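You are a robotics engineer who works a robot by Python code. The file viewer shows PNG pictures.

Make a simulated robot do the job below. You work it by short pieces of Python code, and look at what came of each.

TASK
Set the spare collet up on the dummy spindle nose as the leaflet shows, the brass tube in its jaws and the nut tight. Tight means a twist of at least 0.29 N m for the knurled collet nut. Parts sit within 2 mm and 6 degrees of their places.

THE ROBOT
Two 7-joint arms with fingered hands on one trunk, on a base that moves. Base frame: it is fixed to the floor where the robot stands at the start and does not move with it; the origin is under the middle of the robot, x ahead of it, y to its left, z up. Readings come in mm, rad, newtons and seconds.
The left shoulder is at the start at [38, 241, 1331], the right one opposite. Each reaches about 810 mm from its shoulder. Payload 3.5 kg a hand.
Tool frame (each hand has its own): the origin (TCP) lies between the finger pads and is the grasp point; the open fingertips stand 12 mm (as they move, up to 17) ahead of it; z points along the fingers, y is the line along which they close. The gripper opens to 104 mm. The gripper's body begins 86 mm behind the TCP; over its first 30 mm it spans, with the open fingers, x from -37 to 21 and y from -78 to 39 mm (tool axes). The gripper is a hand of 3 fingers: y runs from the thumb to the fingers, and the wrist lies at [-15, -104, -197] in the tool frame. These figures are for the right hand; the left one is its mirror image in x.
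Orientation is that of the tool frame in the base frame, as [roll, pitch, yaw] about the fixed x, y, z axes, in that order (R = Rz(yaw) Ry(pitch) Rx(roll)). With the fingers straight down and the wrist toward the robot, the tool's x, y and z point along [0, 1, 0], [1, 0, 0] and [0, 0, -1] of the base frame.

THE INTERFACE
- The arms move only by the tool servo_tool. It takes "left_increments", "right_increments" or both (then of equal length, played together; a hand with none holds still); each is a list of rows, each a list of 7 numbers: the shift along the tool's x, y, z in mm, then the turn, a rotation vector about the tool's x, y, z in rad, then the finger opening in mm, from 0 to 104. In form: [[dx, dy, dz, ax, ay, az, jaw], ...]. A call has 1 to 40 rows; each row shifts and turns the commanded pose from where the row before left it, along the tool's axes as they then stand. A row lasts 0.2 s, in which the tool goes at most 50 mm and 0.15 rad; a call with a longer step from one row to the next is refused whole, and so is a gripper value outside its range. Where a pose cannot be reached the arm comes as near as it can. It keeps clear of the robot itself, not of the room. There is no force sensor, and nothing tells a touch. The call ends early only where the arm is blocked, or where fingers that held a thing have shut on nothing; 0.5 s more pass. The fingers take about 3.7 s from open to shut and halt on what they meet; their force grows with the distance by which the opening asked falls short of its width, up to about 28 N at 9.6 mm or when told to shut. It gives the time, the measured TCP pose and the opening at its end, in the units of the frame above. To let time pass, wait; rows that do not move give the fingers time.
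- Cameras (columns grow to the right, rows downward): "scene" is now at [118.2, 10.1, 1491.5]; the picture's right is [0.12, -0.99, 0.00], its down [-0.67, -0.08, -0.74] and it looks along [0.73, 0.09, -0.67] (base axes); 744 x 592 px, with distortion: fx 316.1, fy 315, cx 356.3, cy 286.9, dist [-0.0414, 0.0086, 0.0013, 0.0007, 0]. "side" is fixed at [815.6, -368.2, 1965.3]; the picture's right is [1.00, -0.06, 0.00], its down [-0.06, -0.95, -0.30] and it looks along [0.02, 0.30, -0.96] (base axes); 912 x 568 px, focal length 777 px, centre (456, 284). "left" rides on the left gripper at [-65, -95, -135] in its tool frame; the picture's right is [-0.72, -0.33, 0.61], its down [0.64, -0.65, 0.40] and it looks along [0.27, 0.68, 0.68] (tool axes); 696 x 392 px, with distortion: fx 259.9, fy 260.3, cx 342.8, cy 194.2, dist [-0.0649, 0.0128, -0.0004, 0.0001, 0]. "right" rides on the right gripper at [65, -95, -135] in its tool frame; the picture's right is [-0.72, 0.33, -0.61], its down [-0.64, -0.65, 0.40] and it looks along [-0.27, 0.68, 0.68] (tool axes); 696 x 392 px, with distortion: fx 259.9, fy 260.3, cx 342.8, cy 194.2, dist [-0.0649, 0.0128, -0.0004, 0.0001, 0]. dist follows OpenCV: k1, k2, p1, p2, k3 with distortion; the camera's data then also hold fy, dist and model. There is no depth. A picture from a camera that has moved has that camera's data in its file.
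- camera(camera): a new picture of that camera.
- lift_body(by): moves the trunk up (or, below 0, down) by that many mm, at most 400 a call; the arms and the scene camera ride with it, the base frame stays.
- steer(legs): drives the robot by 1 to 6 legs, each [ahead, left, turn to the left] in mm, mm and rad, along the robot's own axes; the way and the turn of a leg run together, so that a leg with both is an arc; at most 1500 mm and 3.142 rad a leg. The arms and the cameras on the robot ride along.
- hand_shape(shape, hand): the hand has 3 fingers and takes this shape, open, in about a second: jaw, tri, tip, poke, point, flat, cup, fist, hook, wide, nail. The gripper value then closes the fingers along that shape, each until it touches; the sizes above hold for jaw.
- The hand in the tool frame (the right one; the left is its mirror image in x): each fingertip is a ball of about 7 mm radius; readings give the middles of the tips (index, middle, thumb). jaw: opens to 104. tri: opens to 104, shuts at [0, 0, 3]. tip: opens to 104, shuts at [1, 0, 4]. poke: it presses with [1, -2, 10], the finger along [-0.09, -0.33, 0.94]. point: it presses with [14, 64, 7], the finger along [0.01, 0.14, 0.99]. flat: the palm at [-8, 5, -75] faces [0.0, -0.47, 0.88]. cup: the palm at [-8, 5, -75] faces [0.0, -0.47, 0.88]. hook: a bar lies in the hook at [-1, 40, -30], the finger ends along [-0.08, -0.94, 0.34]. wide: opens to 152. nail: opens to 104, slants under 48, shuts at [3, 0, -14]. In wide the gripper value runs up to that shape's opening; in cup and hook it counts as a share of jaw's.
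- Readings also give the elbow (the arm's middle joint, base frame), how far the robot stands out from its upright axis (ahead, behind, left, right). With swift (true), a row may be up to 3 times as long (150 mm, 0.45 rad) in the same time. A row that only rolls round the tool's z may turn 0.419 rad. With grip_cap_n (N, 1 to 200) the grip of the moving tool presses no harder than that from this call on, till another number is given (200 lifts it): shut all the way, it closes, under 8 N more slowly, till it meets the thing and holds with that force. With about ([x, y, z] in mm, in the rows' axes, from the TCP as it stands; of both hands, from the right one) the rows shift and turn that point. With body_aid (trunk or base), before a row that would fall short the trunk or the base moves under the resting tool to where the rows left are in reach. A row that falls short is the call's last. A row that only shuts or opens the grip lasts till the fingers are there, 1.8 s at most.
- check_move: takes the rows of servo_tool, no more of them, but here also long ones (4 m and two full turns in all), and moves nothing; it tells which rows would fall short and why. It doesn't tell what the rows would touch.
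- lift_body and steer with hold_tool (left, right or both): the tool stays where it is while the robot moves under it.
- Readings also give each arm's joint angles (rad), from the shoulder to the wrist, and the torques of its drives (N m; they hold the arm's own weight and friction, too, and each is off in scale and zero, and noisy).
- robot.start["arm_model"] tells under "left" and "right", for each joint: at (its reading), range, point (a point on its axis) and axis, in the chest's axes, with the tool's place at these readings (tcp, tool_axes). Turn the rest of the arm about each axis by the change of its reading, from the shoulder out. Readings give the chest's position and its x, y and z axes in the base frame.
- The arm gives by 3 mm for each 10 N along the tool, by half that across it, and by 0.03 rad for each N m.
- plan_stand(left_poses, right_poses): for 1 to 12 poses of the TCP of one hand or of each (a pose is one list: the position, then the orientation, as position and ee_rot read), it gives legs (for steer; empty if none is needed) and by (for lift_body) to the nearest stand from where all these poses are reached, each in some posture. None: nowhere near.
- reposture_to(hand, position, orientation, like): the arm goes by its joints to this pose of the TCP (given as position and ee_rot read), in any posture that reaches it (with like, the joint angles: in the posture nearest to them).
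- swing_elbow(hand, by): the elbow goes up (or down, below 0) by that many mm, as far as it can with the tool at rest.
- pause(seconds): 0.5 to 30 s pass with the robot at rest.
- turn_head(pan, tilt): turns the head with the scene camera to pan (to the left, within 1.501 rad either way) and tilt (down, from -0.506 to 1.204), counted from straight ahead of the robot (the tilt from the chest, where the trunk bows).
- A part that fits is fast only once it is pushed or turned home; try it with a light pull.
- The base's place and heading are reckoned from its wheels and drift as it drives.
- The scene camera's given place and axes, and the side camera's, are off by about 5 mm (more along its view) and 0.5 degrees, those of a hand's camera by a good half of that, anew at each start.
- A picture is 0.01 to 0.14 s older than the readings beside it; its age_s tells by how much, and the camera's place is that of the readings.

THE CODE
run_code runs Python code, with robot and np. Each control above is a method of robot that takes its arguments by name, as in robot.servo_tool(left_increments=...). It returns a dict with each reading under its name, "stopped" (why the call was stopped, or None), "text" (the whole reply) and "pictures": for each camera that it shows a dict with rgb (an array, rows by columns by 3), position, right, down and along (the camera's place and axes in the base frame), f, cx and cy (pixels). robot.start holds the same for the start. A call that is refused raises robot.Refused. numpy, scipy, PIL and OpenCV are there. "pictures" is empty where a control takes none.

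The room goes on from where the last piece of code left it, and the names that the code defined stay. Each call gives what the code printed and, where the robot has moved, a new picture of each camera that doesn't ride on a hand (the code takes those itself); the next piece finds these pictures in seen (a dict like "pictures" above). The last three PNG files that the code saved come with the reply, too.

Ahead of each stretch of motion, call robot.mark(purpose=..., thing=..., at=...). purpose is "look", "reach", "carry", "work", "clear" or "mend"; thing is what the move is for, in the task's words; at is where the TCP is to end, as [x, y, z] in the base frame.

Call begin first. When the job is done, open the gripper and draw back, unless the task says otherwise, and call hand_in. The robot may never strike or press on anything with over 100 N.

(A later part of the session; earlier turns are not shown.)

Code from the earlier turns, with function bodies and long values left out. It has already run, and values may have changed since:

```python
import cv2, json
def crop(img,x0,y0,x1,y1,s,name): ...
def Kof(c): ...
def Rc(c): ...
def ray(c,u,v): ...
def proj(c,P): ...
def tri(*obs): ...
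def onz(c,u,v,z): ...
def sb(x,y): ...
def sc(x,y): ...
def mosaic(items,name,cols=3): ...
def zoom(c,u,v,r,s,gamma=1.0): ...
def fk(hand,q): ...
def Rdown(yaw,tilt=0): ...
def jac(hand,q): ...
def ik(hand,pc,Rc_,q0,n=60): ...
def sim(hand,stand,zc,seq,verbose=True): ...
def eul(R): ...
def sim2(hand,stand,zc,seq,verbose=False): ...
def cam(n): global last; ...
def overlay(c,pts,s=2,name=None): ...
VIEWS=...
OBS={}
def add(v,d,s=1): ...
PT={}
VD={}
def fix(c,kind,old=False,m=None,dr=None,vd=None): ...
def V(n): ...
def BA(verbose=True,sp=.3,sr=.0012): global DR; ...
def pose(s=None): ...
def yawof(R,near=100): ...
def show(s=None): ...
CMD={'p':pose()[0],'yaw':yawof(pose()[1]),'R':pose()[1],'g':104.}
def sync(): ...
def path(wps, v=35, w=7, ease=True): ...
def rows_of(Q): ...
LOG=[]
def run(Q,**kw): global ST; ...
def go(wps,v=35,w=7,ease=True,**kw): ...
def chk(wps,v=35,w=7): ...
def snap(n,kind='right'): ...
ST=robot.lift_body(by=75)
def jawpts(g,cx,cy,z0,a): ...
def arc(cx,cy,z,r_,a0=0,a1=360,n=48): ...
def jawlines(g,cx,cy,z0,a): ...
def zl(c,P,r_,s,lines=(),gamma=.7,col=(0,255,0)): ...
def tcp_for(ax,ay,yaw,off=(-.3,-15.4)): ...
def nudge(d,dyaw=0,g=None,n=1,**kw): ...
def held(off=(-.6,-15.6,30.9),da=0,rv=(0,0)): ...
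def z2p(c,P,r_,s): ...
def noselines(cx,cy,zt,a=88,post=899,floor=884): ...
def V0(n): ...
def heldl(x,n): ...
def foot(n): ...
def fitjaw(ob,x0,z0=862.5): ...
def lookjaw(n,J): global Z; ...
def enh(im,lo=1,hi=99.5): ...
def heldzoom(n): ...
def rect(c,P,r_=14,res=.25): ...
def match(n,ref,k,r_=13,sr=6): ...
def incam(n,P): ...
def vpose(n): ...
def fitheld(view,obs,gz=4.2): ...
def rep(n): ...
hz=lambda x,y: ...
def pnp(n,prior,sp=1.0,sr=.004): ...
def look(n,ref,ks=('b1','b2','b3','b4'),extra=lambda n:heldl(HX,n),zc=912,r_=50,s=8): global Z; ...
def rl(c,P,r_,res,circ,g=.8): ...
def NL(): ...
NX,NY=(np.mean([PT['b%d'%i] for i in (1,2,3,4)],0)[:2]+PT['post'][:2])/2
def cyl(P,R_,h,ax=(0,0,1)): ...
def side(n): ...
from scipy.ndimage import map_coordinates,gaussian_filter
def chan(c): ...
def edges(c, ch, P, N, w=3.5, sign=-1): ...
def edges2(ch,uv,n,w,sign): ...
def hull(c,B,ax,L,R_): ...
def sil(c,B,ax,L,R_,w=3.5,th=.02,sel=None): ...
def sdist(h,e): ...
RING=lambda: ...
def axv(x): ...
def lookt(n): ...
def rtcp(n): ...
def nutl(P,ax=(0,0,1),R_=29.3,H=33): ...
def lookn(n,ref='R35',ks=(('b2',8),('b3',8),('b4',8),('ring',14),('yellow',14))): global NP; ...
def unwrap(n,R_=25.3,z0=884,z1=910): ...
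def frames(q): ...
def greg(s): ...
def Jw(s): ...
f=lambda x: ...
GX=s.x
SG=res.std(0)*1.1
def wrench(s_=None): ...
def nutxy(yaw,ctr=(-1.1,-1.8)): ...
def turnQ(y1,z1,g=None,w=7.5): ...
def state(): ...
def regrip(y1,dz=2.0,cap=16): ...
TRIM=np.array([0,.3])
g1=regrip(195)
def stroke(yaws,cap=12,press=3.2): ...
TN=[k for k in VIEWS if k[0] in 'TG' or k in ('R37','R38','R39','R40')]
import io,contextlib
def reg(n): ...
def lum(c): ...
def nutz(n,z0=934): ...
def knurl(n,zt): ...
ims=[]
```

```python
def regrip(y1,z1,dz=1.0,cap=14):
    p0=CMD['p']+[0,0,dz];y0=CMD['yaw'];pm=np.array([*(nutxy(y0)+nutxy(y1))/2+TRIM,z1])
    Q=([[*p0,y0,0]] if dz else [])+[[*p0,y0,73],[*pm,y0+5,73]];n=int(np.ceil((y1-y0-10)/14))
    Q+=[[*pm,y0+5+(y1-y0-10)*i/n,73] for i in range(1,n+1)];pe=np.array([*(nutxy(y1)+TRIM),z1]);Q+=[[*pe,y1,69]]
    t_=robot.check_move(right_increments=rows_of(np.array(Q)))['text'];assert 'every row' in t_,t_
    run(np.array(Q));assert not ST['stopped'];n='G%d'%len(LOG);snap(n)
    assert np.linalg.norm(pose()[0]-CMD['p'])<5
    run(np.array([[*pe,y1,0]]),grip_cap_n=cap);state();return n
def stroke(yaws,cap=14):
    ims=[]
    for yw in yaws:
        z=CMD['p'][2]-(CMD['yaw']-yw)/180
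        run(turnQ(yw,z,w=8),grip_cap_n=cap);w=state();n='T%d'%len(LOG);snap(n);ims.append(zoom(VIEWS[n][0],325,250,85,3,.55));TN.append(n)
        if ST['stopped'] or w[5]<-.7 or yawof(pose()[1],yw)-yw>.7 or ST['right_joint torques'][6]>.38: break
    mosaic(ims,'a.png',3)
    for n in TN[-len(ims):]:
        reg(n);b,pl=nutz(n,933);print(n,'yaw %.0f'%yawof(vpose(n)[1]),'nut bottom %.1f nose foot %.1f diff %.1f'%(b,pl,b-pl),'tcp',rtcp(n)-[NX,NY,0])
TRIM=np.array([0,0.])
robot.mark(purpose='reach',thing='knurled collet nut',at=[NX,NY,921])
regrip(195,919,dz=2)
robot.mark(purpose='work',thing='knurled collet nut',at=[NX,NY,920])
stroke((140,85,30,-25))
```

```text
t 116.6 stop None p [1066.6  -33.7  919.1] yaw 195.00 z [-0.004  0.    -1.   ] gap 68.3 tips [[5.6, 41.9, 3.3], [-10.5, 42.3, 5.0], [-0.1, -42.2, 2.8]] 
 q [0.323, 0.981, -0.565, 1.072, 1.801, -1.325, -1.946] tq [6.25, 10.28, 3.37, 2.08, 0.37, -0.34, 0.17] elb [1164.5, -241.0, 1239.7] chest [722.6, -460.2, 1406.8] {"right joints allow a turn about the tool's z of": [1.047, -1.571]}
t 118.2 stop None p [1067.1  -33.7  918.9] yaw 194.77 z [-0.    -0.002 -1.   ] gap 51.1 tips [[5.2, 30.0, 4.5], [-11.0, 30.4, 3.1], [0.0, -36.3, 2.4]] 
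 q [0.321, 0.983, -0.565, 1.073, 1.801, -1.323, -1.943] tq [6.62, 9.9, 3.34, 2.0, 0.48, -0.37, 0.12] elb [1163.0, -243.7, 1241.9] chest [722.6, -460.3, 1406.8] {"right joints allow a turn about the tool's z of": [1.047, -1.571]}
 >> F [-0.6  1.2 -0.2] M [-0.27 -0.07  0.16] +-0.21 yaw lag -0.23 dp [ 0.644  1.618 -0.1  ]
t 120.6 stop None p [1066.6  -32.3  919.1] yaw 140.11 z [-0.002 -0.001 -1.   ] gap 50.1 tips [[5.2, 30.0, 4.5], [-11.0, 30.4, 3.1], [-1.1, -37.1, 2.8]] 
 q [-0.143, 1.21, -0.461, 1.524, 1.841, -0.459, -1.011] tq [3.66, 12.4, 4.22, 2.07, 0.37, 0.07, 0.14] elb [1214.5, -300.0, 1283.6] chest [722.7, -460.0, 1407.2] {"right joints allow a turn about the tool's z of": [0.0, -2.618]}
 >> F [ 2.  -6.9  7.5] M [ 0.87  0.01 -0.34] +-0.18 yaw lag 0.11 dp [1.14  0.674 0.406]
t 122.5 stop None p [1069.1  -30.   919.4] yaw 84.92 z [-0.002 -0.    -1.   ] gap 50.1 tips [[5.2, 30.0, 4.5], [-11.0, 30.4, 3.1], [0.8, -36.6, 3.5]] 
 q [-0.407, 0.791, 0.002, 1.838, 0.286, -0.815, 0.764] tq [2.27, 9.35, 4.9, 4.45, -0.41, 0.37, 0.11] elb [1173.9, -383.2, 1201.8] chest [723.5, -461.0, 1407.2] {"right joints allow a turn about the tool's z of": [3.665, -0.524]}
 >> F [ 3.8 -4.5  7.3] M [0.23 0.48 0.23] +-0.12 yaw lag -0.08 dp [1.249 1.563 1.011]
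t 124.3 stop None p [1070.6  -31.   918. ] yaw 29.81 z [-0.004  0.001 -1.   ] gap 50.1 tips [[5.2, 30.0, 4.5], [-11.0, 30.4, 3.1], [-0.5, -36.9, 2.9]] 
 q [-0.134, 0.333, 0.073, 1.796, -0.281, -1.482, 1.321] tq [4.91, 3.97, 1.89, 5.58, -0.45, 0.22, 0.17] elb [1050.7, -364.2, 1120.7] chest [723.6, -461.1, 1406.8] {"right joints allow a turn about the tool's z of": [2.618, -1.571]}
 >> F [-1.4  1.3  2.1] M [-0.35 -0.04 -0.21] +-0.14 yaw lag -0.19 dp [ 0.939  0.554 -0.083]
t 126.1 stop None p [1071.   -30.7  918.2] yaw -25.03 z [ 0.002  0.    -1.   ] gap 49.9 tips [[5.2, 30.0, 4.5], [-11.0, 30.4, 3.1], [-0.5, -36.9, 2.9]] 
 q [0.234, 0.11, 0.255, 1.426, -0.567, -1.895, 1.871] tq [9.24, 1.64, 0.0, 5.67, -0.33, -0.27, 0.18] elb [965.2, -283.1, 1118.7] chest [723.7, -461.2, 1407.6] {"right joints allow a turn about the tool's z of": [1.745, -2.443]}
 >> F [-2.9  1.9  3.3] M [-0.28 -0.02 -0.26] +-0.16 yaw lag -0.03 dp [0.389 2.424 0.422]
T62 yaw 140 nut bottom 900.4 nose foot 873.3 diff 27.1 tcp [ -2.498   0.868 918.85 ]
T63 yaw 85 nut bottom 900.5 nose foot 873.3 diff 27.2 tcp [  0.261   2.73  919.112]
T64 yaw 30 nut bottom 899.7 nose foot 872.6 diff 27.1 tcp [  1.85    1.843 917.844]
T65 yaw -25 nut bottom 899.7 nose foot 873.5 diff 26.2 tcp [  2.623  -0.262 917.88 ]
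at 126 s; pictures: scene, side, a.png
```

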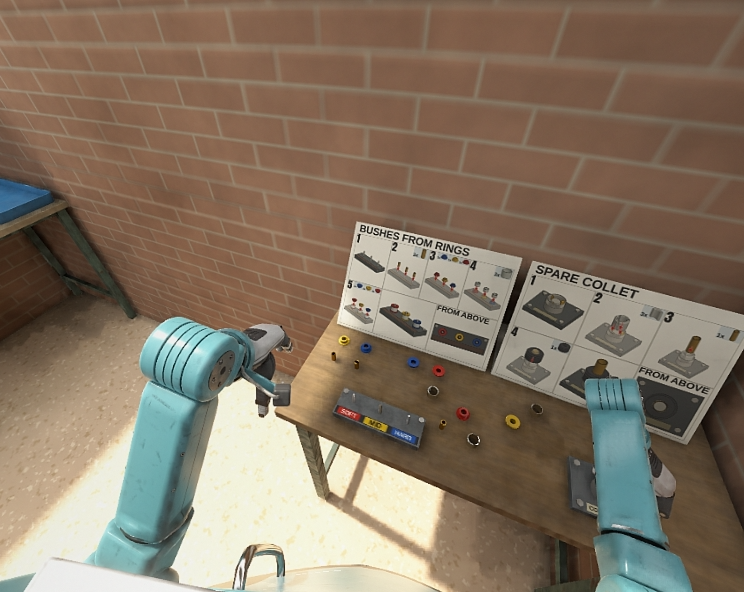

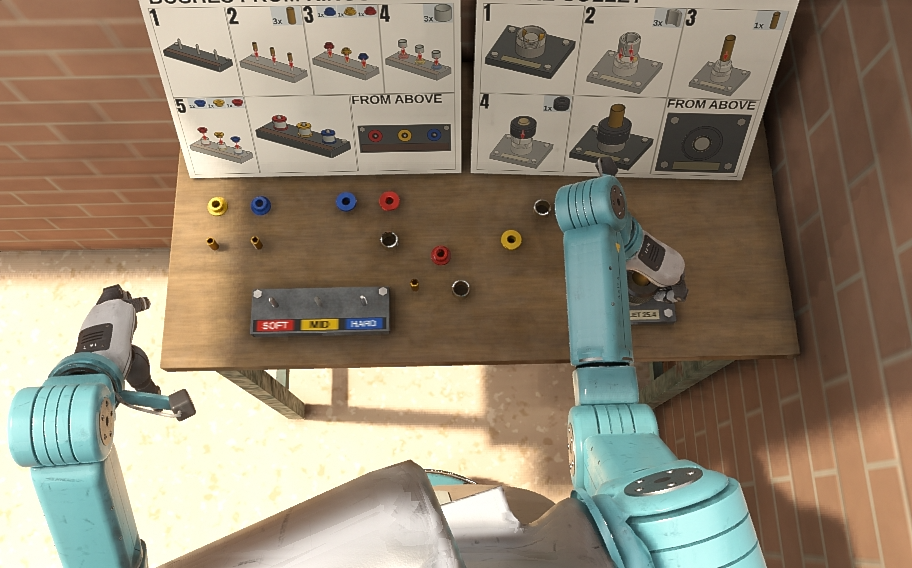

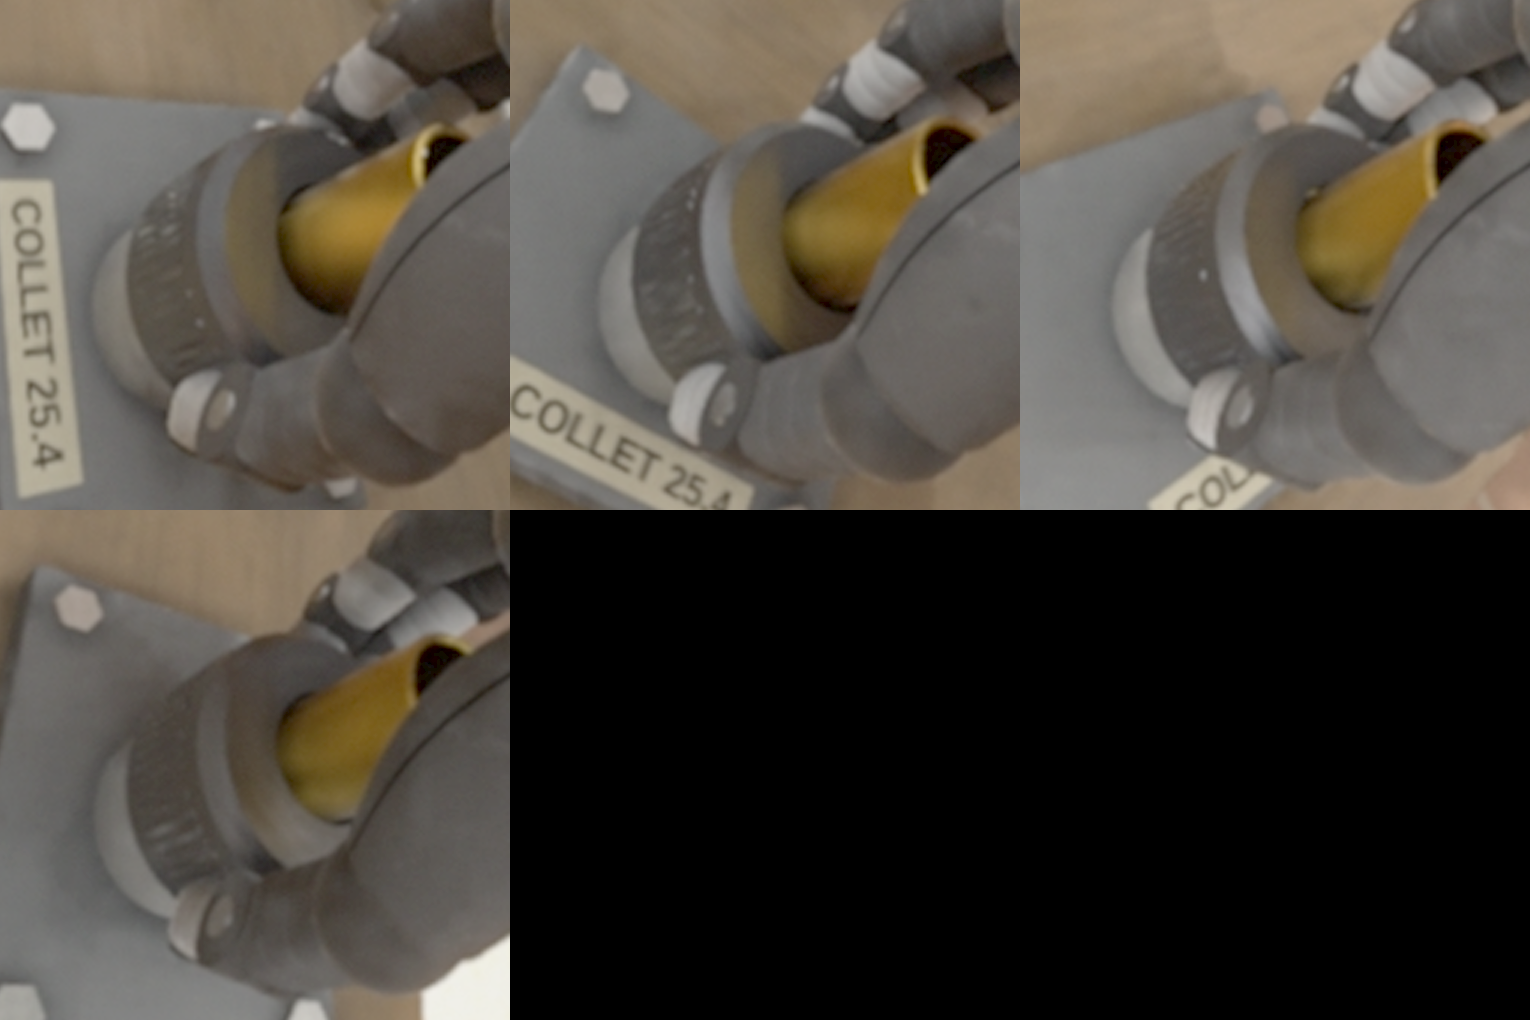

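```python
def stroke(yaws,cap=14,extra=.9):
    ims=[];hit=False
    for yw in yaws:
        z=CMD['p'][2]-(CMD['yaw']-yw)/180-extra;extra=0
        run(turnQ(yw,z,w=8),grip_cap_n=cap);w=state();n='T%d'%len(LOG);snap(n);ims.append(zoom(VIEWS[n][0],325,250,85,3,.55));TN.append(n)
        if ST['stopped'] or w[5]<-.7 or yawof(pose()[1],yw)-yw>.6 or ST['right_joint torques'][6]>.33: hit=True;break
    mosaic(ims,'a.png',3)
    for n in TN[-len(ims):]:
        reg(n);b,pl=nutz(n,932);print(n,'yaw %.0f'%yawof(vpose(n)[1]),'nut bottom %.1f nose foot %.1f diff %.1f'%(b,pl,b-pl),'tcp',rtcp(n)-[NX,NY,0])
    return hit
robot.mark(purpose='reach',thing='knurled collet nut',at=[NX,NY,920])
regrip(195,919,dz=0)
robot.mark(purpose='work',thing='knurled collet nut',at=[NX,NY,919])
print(stroke((140,85,30,-25)))
```

```text
t 131.7 stop None p [1065.3  -34.5  921.5] yaw 194.83 z [-0.002  0.002 -1.   ] gap 69.2 tips [[5.7, 41.3, 3.6], [-10.8, 41.4, 4.3], [-0.5, -42.7, 3.1]] 
 q [0.309, 0.988, -0.553, 1.093, 1.799, -1.321, -1.934] tq [5.65, 10.78, 3.36, 2.06, 0.44, -0.35, 0.16] elb [1167.1, -244.5, 1243.1] chest [723.2, -461.5, 1407.9] {"right joints allow a turn about the tool's z of": [1.047, -1.571]}
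t 133.6 stop None p [1064.7  -34.1  920.9] yaw 194.83 z [-0.002  0.002 -1.   ] gap 49.4 tips [[5.7, 28.7, 3.5], [-10.6, 29.2, 3.4], [-0.3, -37.9, 3.1]] 
 q [0.314, 0.983, -0.555, 1.084, 1.796, -1.323, -1.937] tq [6.25, 10.12, 3.53, 1.59, 0.39, -0.45, 0.1] elb [1166.6, -241.3, 1243.3] chest [723.3, -460.8, 1407.4] {"right joints allow a turn about the tool's z of": [1.047, -1.571]}
 >> F [ 1.1  2.5 -0.9] M [-0.59  0.27  0.28] +-0.21 yaw lag -0.17 dp [-1.756  1.218  1.9  ]
t 135.3 stop None p [1065.6  -30.9  920. ] yaw 139.88 z [ 0.003  0.006 -1.   ] gap 49.0 tips [[5.7, 28.7, 3.5], [-12.2, 27.6, 3.8], [-0.3, -37.9, 3.1]] 
 q [-0.145, 1.215, -0.463, 1.534, 1.824, -0.449, -0.99] tq [2.24, 9.87, 2.84, 2.23, 0.35, -0.26, 0.21] elb [1216.0, -303.2, 1285.7] chest [723.7, -460.7, 1406.9] {"right joints allow a turn about the tool's z of": [0.0, -2.618]}
 >> F [-0.6 -5.7  1.1] M [ 0.63 -0.05 -0.32] +-0.18 yaw lag -0.12 dp [0.14  2.074 2.206]
t 137.1 stop None p [1067.7  -28.8  920.3] yaw 84.87 z [ 0.001  0.008 -1.   ] gap 48.1 tips [[5.7, 28.7, 3.5], [-12.1, 28.9, 4.0], [-0.3, -37.9, 3.1]] 
 q [-0.405, 0.775, 0.012, 1.843, 0.276, -0.82, 0.752] tq [1.45, 6.09, 2.39, 5.13, 0.51, 0.47, 0.28] elb [1172.0, -383.5, 1197.2] chest [723.8, -458.8, 1408.1] {"right joints allow a turn about the tool's z of": [3.665, -0.524]}
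 >> F [-2.9 -4.3  2.3] M [ 0.08  0.05 -0.07] +-0.12 yaw lag -0.13 dp [-0.151  2.763  2.811]
t 138.8 stop None p [1069.6  -30.5  920. ] yaw 29.98 z [ 0.005  0.007 -1.   ] gap 48.0 tips [[5.7, 29.7, 5.6], [-12.1, 28.9, 4.0], [-0.1, -37.2, 3.3]] 
 q [-0.133, 0.318, 0.082, 1.798, -0.305, -1.475, 1.311] tq [4.25, 1.53, 0.21, 5.14, 0.59, 0.63, 0.24] elb [1044.7, -370.2, 1119.8] chest [724.6, -460.8, 1408.1] {"right joints allow a turn about the tool's z of": [2.618, -1.571]}
 >> F [-5.   1.  -2.2] M [ 0.03 -0.04 -0.08] +-0.14 yaw lag -0.02 dp [-0.061  1.054  2.817]
t 140.6 stop None p [1072.5  -33.   921.1] yaw -25.20 z [ 0.006  0.002 -1.   ] gap 48.0 tips [[5.7, 29.7, 5.6], [-12.1, 28.9, 4.0], [1.7, -37.2, 3.3]] 
 q [0.236, 0.098, 0.269, 1.429, -0.59, -1.892, 1.861] tq [9.21, 1.52, -0.5, 5.05, -0.02, 0.31, 0.2] elb [962.9, -282.6, 1120.9] chest [724.4, -461.2, 1408.2] {"right joints allow a turn about the tool's z of": [1.745, -2.443]}
 >> F [-3.3  5.3 -0.9] M [-0.54 -0.25 -0.33] +-0.16 yaw lag -0.20 dp [1.889 0.124 4.222]
T68 yaw 140 nut bottom 899.0 nose foot 873.7 diff 25.3 tcp [ -3.375   2.029 920.091]
T69 yaw 85 nut bottom 899.1 nose foot 873.3 diff 25.8 tcp [ -0.699   3.644 920.498]
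T70 yaw 30 nut bottom 898.6 nose foot 873.2 diff 25.4 tcp [  2.383   1.885 919.386]
T71 yaw -26 nut bottom 898.6 nose foot 873.7 diff 24.9 tcp [  3.015  -1.543 919.055]
False
at 141 s; pictures: scene, side, a.png
```

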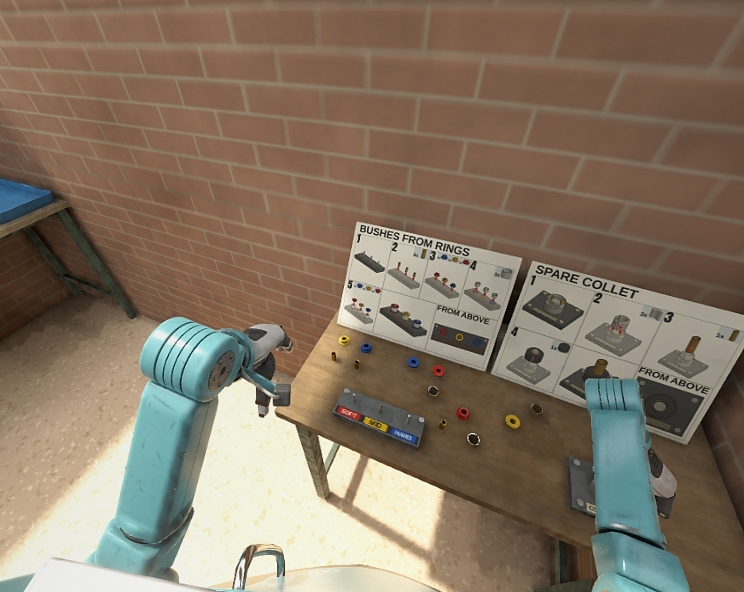

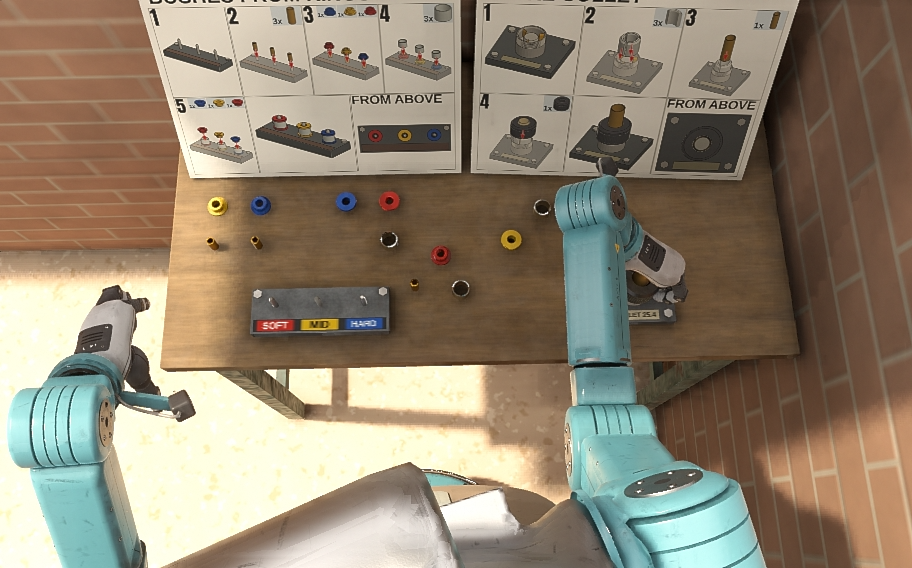

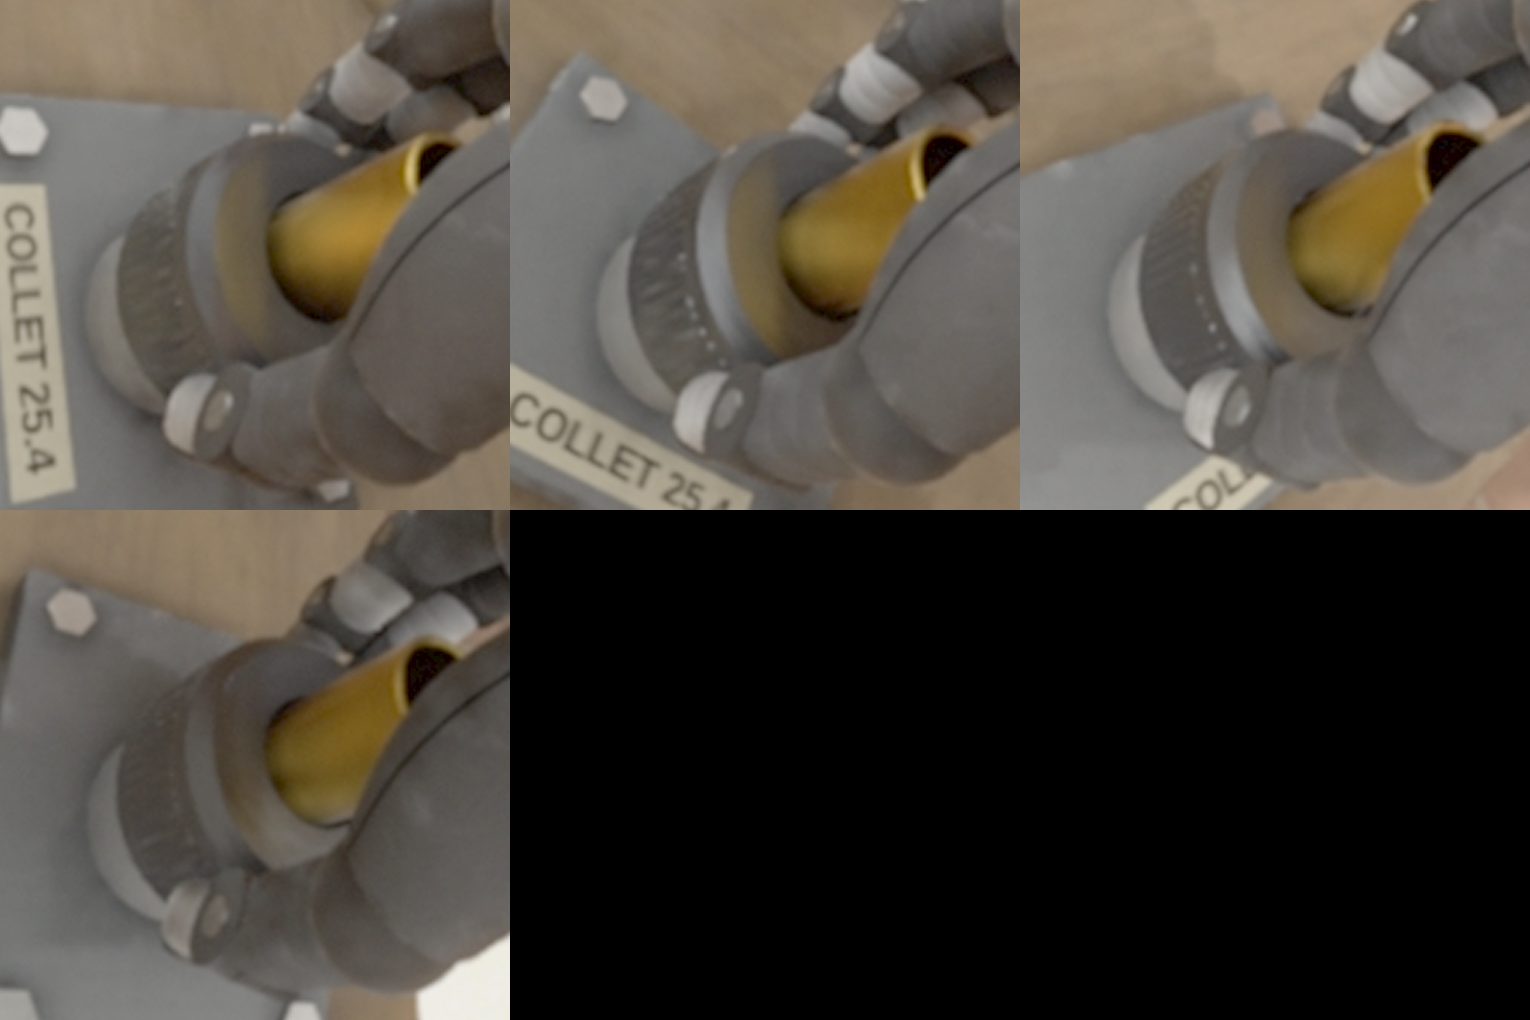

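```python
robot.mark(purpose='reach',thing='knurled collet nut',at=[NX,NY,917])
regrip(195,915,dz=0)
robot.mark(purpose='work',thing='knurled collet nut',at=[NX,NY,916])
print(stroke((140,85,30,-25),extra=.5))
```

```text
t 145.7 stop None p [1065.3  -33.9  917.4] yaw 194.94 z [-0.005  0.001 -1.   ] gap 69.1 tips [[5.5, 40.8, 3.9], [-11.2, 42.3, 3.9], [0.8, -41.5, 2.5]] 
 q [0.321, 0.983, -0.572, 1.073, 1.808, -1.318, -1.946] tq [6.45, 9.86, 3.16, 2.09, 0.38, -0.36, 0.18] elb [1166.1, -241.1, 1240.8] chest [723.1, -461.6, 1406.1] {"right joints allow a turn about the tool's z of": [1.047, -1.571]}
t 147.5 stop None p [1065.3  -33.9  917.2] yaw 194.83 z [-0.003  0.    -1.   ] gap 49.9 tips [[5.1, 28.6, 3.6], [-11.0, 27.5, 3.9], [0.0, -38.3, 2.7]] 
 q [0.321, 0.984, -0.572, 1.075, 1.808, -1.316, -1.943] tq [6.52, 10.14, 3.41, 1.41, 0.28, -0.4, 0.11] elb [1166.1, -241.1, 1240.8] chest [722.9, -461.5, 1406.1] {"right joints allow a turn about the tool's z of": [1.047, -1.571]}
 >> F [ 1.3  4.3 -2.1] M [-0.98  0.3   0.45] +-0.21 yaw lag -0.17 dp [-1.156  1.418  2.2  ]
t 149.3 stop None p [1064.1  -29.4  917.4] yaw 139.88 z [ 0.002  0.003 -1.   ] gap 49.0 tips [[5.6, 27.8, 4.3], [-11.0, 27.5, 3.9], [-1.2, -39.1, 2.8]] 
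 q [-0.131, 1.204, -0.473, 1.522, 1.822, -0.452, -0.993] tq [2.86, 10.34, 3.65, 1.84, 0.35, -0.06, 0.18] elb [1217.6, -300.3, 1286.3] chest [723.8, -460.5, 1406.0] {"right joints allow a turn about the tool's z of": [0.0, -2.443]}
 >> F [ 0.8 -3.   1.3] M [ 0.3   0.28 -0.05] +-0.18 yaw lag -0.12 dp [-1.36   3.574  3.206]
t 151.2 stop None p [1068.7  -28.   916.7] yaw 84.75 z [ 0.001  0.001 -1.   ] gap 48.4 tips [[4.9, 28.7, 4.7], [-11.8, 27.2, 4.5], [1.2, -37.9, 2.5]] 
 q [-0.396, 0.773, 0.005, 1.831, 0.281, -0.819, 0.749] tq [0.55, 5.33, 2.06, 5.16, 0.63, 0.31, 0.31] elb [1170.5, -384.6, 1198.7] chest [724.3, -460.0, 1406.0] {"right joints allow a turn about the tool's z of": [3.665, -0.524]}
 >> F [-2.9 -7.6  3. ] M [ 0.46  0.09 -0.12] +-0.11 yaw lag -0.25 dp [0.849 3.563 2.811]
t 153.0 stop None p [1070.8  -29.8  917.4] yaw 29.81 z [ 0.005  0.004 -1.   ] gap 48.6 tips [[4.8, 30.1, 4.3], [-10.9, 28.2, 4.2], [0.0, -37.1, 2.8]] 
 q [-0.129, 0.305, 0.089, 1.787, -0.312, -1.468, 1.302] tq [5.02, 1.68, 0.67, 6.51, 0.41, 0.76, 0.3] elb [1041.8, -369.7, 1119.7] chest [724.0, -459.9, 1406.6] {"right joints allow a turn about the tool's z of": [2.618, -1.571]}
 >> F [-4.5 -1.3  2.4] M [0.35 0.32 0.13] +-0.14 yaw lag -0.19 dp [1.139 1.754 3.817]
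t 154.7 stop None p [1071.8  -33.4  916.7] yaw -25.37 z [ 0.005 -0.002 -1.   ] gap 48.6 tips [[4.8, 30.1, 4.3], [-10.9, 28.2, 4.2], [0.0, -37.1, 2.8]] 
 q [0.23, 0.126, 0.232, 1.419, -0.541, -1.904, 1.897] tq [9.66, -0.09, -0.58, 5.67, 0.32, 0.08, 0.12] elb [971.3, -282.1, 1119.6] chest [724.1, -460.2, 1406.4] {"right joints allow a turn about the tool's z of": [1.745, -2.443]}
 >> F [-5.8  3.   1.7] M [-0.17 -0.09 -0.16] +-0.16 yaw lag -0.37 dp [ 1.189 -0.276  3.422]
T74 yaw 140 nut bottom 897.7 nose foot 873.8 diff 23.9 tcp [ -3.863   2.302 916.933]
T75 yaw 85 nut bottom 898.0 nose foot 873.3 diff 24.7 tcp [ -0.055   3.744 916.838]
T76 yaw 29 nut bottom 897.4 nose foot 872.7 diff 24.6 tcp [  2.607   2.087 916.073]
T77 yaw -26 nut bottom 897.4 nose foot 873.5 diff 23.9 tcp [  3.264  -1.106 916.009]
False
at 155 s; pictures: scene, side, a.png
```

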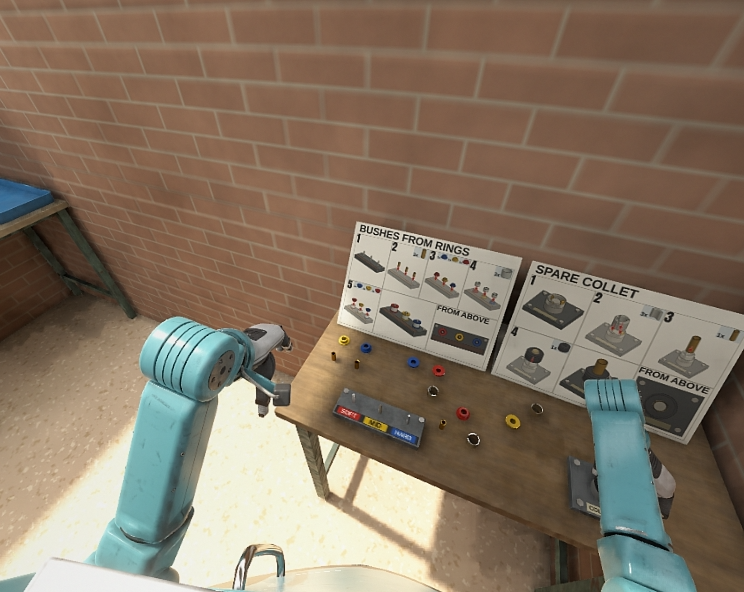

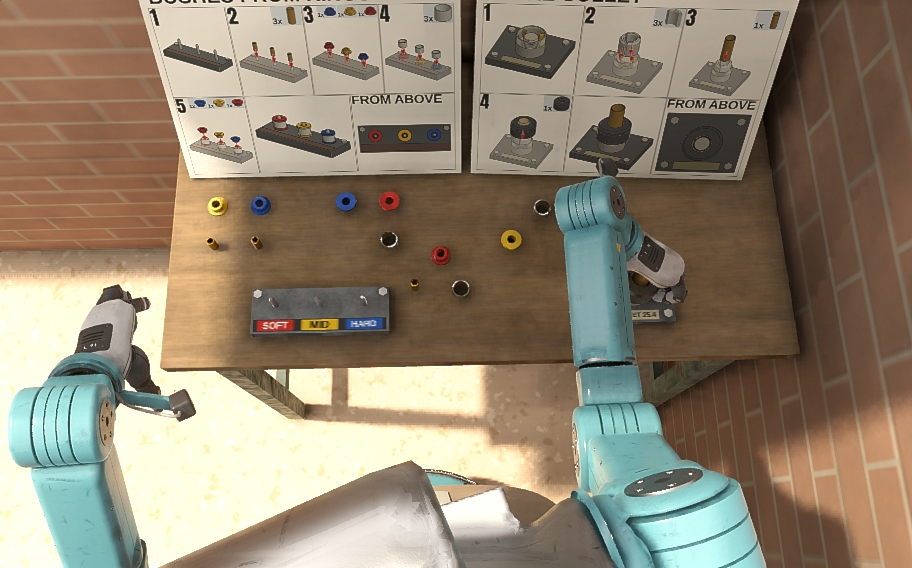

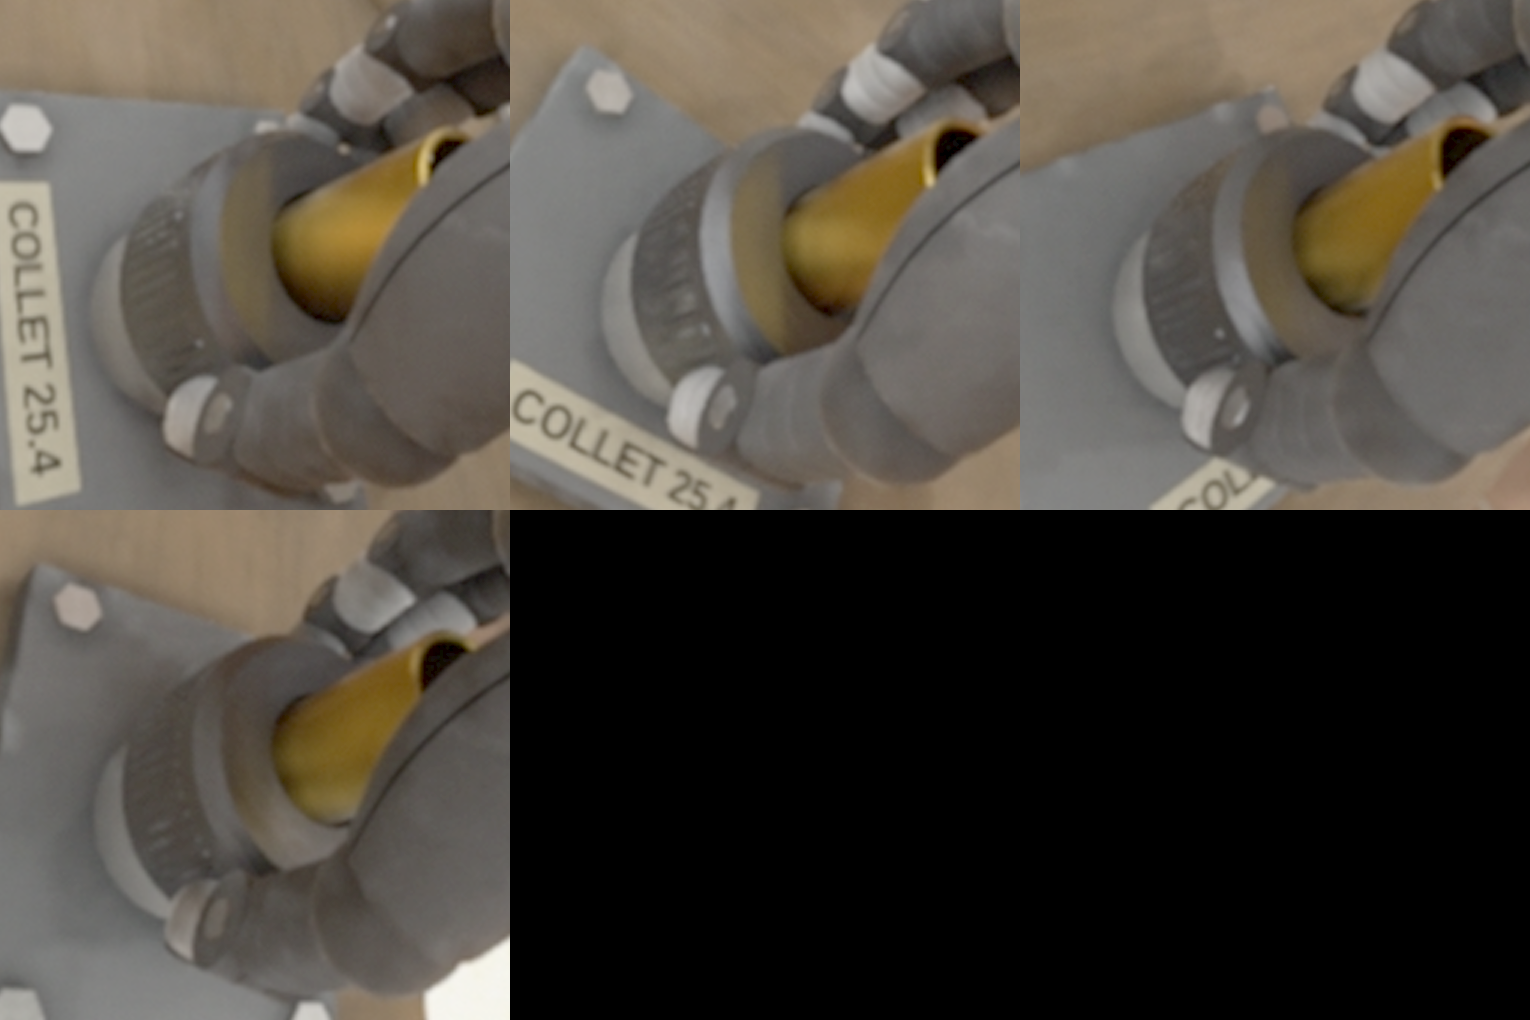

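```python
def nutxy(yaw,ctr=(-1.2,-2.8)):
    o=[np.interp(yaw,[-31,89,150,209],v) for v in ([0.3,0,.3,0],[.5,1.2,1.2,1.3])];return tcp_for(NX,NY,yaw,ctr)-o
robot.mark(purpose='reach',thing='knurled collet nut',at=[NX,NY,916])
regrip(195,914.2,dz=0)
robot.mark(purpose='work',thing='knurled collet nut',at=[NX,NY,915])
print(stroke((160,120,85,48,12,-25),extra=.5))
```

```text
t 160.1 stop None p [1064.   -34.4  918.9] yaw 194.71 z [ 0.001  0.    -1.   ] gap 68.6 tips [[6.3, 40.9, 3.9], [-10.3, 40.9, 3.5], [0.0, -41.4, 3.0]] 
 q [0.354, 1.016, -0.663, 1.087, 1.869, -1.276, -1.944] tq [6.41, 9.61, 3.25, 1.48, 0.42, -0.51, 0.17] elb [1169.1, -238.0, 1247.4] chest [723.7, -460.4, 1405.6] {"right joints allow a turn about the tool's z of": [1.047, -1.571]}
Traceback (most recent call last):
  File "code63", line 5, in <module>
    regrip(195,914.2,dz=0)
    ~~~~~~^^^^^^^^^^^^^^^^
  File "code60", line 8, in regrip
    assert np.linalg.norm(pose()[0]-CMD['p'])<5
           ^^^^^^^^^^^^^^^^^^^^^^^^^^^^^^^^^^^^
AssertionError
at 160 s; pictures: scene, side
```

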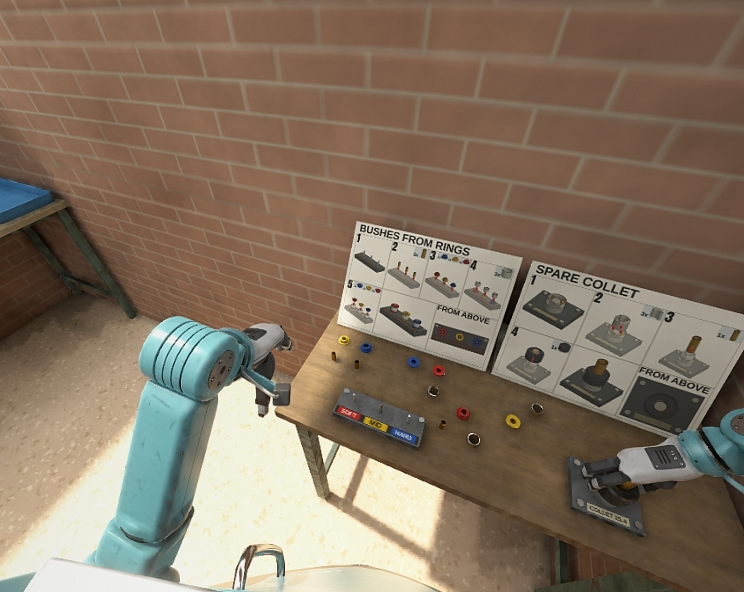

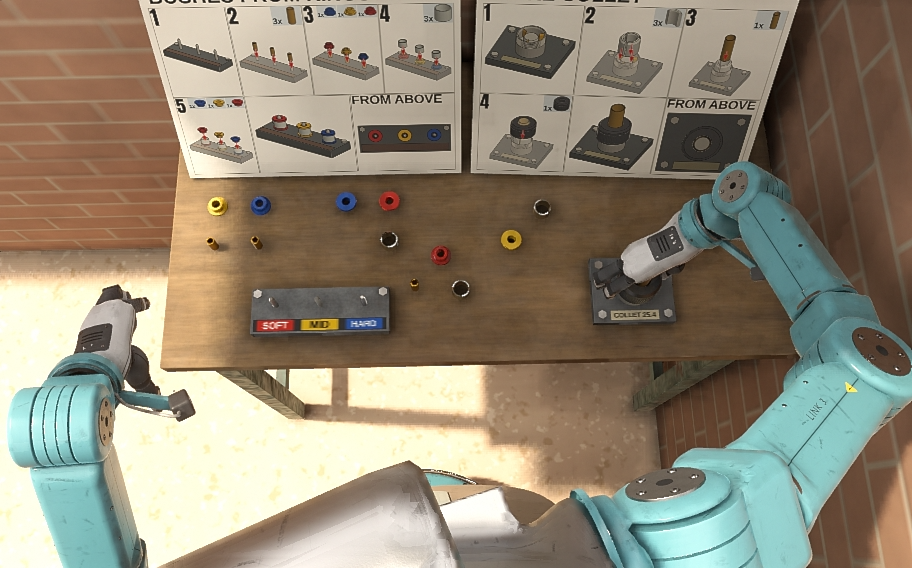

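```python
state();snap('R41');print(reg('R41'),rtcp('R41')-[NX,NY,0],CMD['p']-[NX,NY,0],nutz('R41',930))
for c_,s_ in LOG:
    if s_['right_finger_gap']>65 and s_['time_s']>100: print(s_['time_s'],wrench(s_)[0],np.array(s_['right_position'])-c_['p'])
mosaic([zoom(VIEWS[n][0],335,250,95,4,.55) for n in ([k for k in VIEWS if k[0]=='G'][-2],'R41')],'a.png',2)
```

```text
>> F [ 0.1  3.  -1.7] M [-0.82  0.16  0.35] +-0.21 yaw lag -0.29 dp [-2.035  1.416  4.7  ]
['b2', 'b3'] [ -4.876  -1.449 917.739] [ -2.465  -3.16  914.2  ] [np.float64(896.6203469916653), np.float64(873.6618535709473)]
101.7 [-0.126  3.78  -1.625 -0.829  0.024  0.364] [0.644 2.818 2.5  ]
116.6 [-1.088 -1.886  1.666  0.417 -0.478 -0.157] [0.144 1.618 0.1  ]
131.7 [-0.863 -5.496  3.045  1.179 -0.493 -0.514] [-1.156  0.818  2.5  ]
145.7 [-1.408  0.005  0.264 -0.041 -0.401  0.046] [-1.156  1.418  2.4  ]
160.1 [ 0.129  3.001 -1.69  -0.817  0.165  0.348] [-2.035  1.416  4.7  ]
at 160 s; pictures: a.png
```

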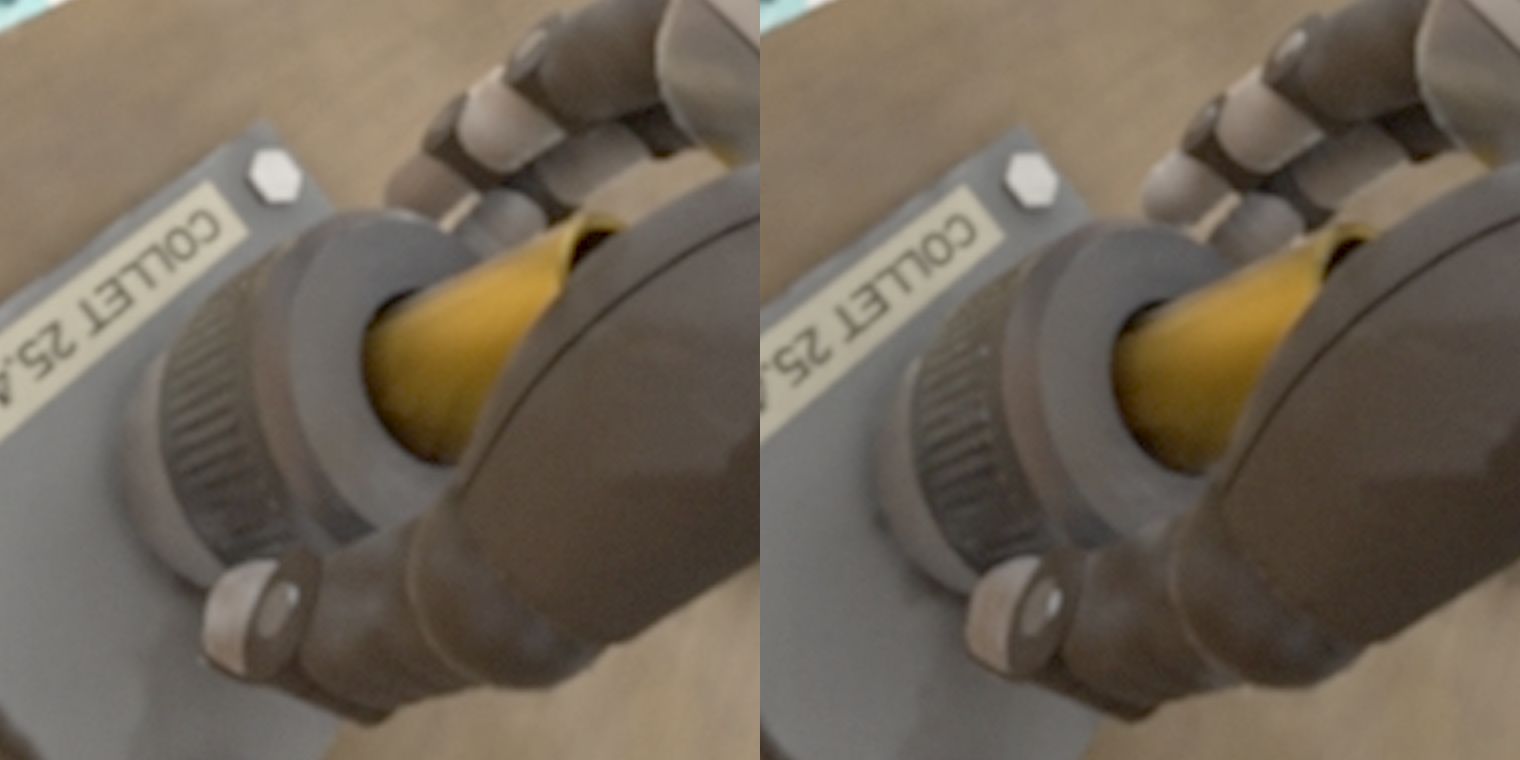

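```python
CMD['p']=(rtcp('R41')+pose()[0])/2-[0,1.3,1.0];pe=np.array([*nutxy(195),915.3]);print(pe-CMD['p'])
run(np.array([[*pe,195,66],[*pe,195,0]]),grip_cap_n=14);state()
robot.mark(purpose='work',thing='knurled collet nut',at=[NX,NY,915])
print(stroke((160,120,85,48,12,-25),extra=.5))
```

```text
[ 2.223 -0.263 -2.019]
t 162.2 stop None p [1066.3  -34.1  916. ] yaw 194.71 z [ 0.001 -0.001 -1.   ] gap 50.4 tips [[5.8, 29.9, 3.3], [-11.1, 29.9, 4.4], [-0.8, -37.1, 2.7]] 
 q [0.356, 1.009, -0.663, 1.068, 1.868, -1.281, -1.96] tq [5.56, 9.74, 3.14, 2.1, 0.56, -0.55, 0.2] elb [1167.8, -239.3, 1244.8] chest [723.6, -460.4, 1405.6] {"right joints allow a turn about the tool's z of": [1.047, -1.571]}
 >> F [-2.  -4.9  2.5] M [ 0.88 -0.52 -0.37] +-0.21 yaw lag -0.29 dp [0.265 1.716 0.7  ]
t 163.8 stop None p [1064.6  -32.7  915.4] yaw 159.48 z [-0.003 -0.007 -1.   ] gap 49.9 tips [[6.8, 30.5, 4.2], [-10.6, 28.5, 3.9], [-0.8, -37.1, 2.7]] 
 q [0.061, 1.162, -0.579, 1.349, 2.025, -0.752, -1.47] tq [5.1, 11.13, 4.44, 2.3, 0.62, 0.47, 0.16] elb [1206.0, -281.0, 1271.9] chest [723.8, -460.7, 1405.6] {"right joints allow a turn about the tool's z of": [0.349, -2.269]}
 >> F [-2.3 -4.1  4.1] M [ 1.19 -0.65 -0.79] +-0.21 yaw lag -0.52 dp [-0.609  1.343  0.794]
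T80 yaw 159 nut bottom 896.8 nose foot 873.5 diff 23.3 tcp [ -3.065  -0.274 915.665]
True
at 164 s; pictures: scene, side, a.png
```

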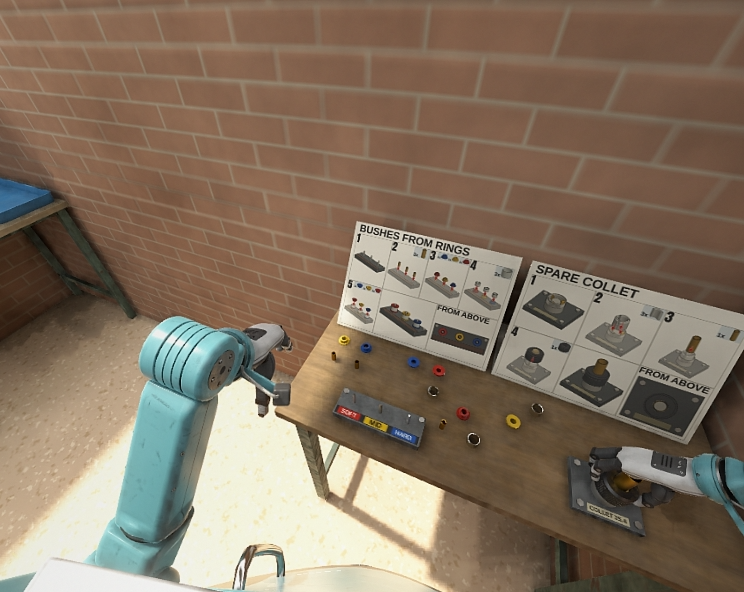

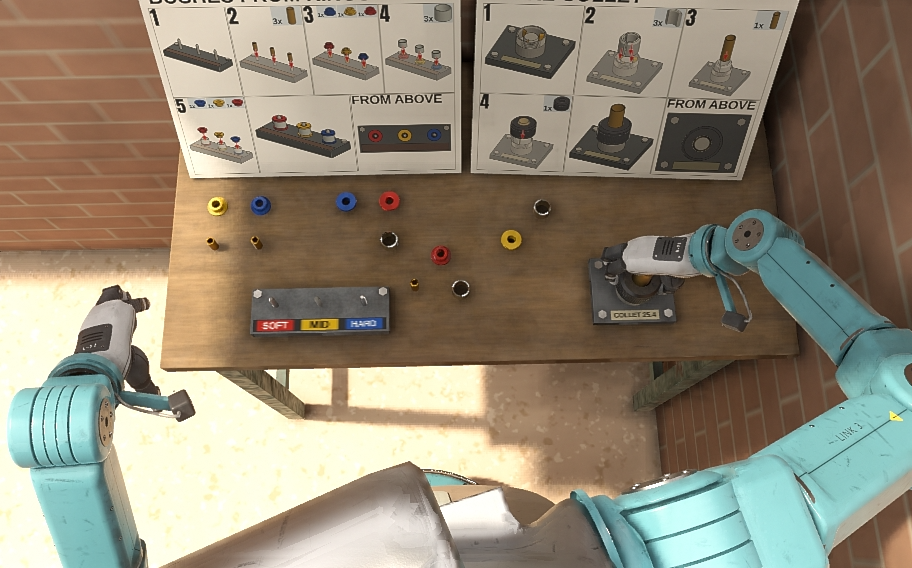

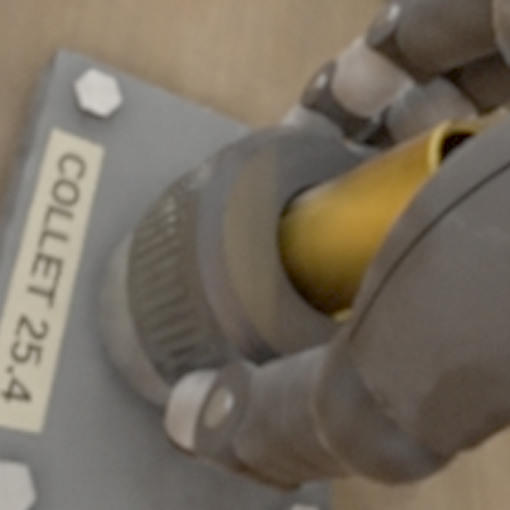

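```python
def wrench(s_=None):
    s_=s_ or ST;t=(np.array(s_['right_joint torques'])-GX[28:35])/(1+GX[21:28])-greg(s_)@GX[:21];R=pose(s_)[1]
    A=np.vstack([Jw(s_).T/SG[:,None],np.r_[0,0,0,R[:,1]]/.07,np.r_[0,0,0,R[:,0]]/.2])
    w=np.linalg.lstsq(A,np.r_[t/SG,0,0],rcond=None)[0];return w,np.sqrt(np.diag(np.linalg.inv(A.T@A)))
for c_,s_ in LOG:
    if s_['time_s']>89: w,e=wrench(s_);print(s_['time_s'],int(c_['yaw']),s_['right_finger_gap'],w.round(2),round(e[5],2))
```

```text
89.3 150 50.5 [-1.9   4.42 -6.58 -0.08 -0.14 -0.08] 0.06
90.9 110 50.5 [ 1.34  1.61 -4.05  0.19  0.05 -0.05] 0.06
92.2 75 50.4 [ 1.92  1.33 -4.45  0.02  0.01 -0.06] 0.06
93.5 40 50.4 [ 0.14 -0.75 -3.39  0.07 -0.15 -0.12] 0.06
94.9 5 50.5 [-0.8   1.62 -6.09 -0.01 -0.1  -0.15] 0.06
96.2 -25 50.6 [ 0.77  2.7  -7.48  0.   -0.05 -0.06] 0.06
101.7 195 68.2 [-0.34  0.04  0.11  0.01 -0.16 -0.  ] 0.05
103.4 195 49.9 [ 0.42  0.15  0.59  0.01 -0.05  0.01] 0.05
105.0 150 48.9 [-1.44 -0.94 -1.05  0.05  0.05 -0.07] 0.06
106.6 105 49.3 [-2.81 -2.37 -2.24  0.17  0.04 -0.11] 0.06
108.1 60 49.3 [-2.93  0.35 -3.46 -0.05  0.03 -0.09] 0.06
109.6 17 49.3 [ 0.03  3.69 -5.25 -0.    0.19  0.06] 0.06
111.3 -25 49.5 [-0.22  6.36 -8.63 -0.09 -0.21 -0.09] 0.06
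116.6 195 68.3 [-0.39 -0.24  0.52  0.05 -0.21 -0.02] 0.05
118.2 195 51.1 [-0.58 -0.02  0.34  0.01 -0.1   0.03] 0.05
120.6 140 50.1 [ 1.39 -2.68  4.66  0.13  0.11  0.01] 0.06
122.5 85 50.1 [ 2.02 -2.85  6.67 -0.03  0.06 -0.  ] 0.06
124.3 30 50.1 [-1.05 -0.19  2.37 -0.05  0.05 -0.06] 0.06
126.1 -25 49.9 [-2.98  0.64  3.64 -0.02 -0.   -0.13] 0.06
131.7 195 69.2 [-0.04 -0.41  0.35  0.04 -0.07 -0.03] 0.05
133.6 195 49.4 [ 0.61 -0.07  0.42 -0.02  0.05  0.04] 0.05
135.3 140 49.0 [-1.   -2.5  -1.05  0.08  0.06 -0.04] 0.06
137.1 85 48.1 [-3.11 -3.96  2.21  0.02  0.01 -0.1 ] 0.06
138.8 30 48.0 [-4.99  0.99 -2.2   0.02 -0.03 -0.08] 0.06
140.6 -25 48.0 [-3.22  3.12 -0.13 -0.09 -0.15 -0.11] 0.06
145.7 195 69.1 [-0.9  -0.38  0.11  0.04 -0.26 -0.01] 0.05
147.5 195 49.9 [ 0.73  0.06  0.13 -0.02 -0.02  0.04] 0.05
149.3 140 49.0 [ 0.15 -1.99  0.85  0.09  0.1  -0.03] 0.06
151.2 85 48.4 [-3.39 -6.    2.5   0.17 -0.01 -0.16] 0.06
153.0 30 48.6 [-5.16  0.71  1.96 -0.03  0.12 -0.1 ] 0.06
154.7 -25 48.6 [-5.73  2.3   1.94 -0.03 -0.05 -0.09] 0.06
160.1 195 68.6 [-0.22 -0.58  0.14 -0.01 -0.07  0.  ] 0.05
162.2 195 50.4 [-1.18 -1.18  0.28  0.04 -0.13 -0.03] 0.05
163.8 160 49.9 [-1.7   2.03 -0.03  0.02 -0.08 -0.1 ] 0.06
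at 164 s; pictures: none, as the robot has not moved
```

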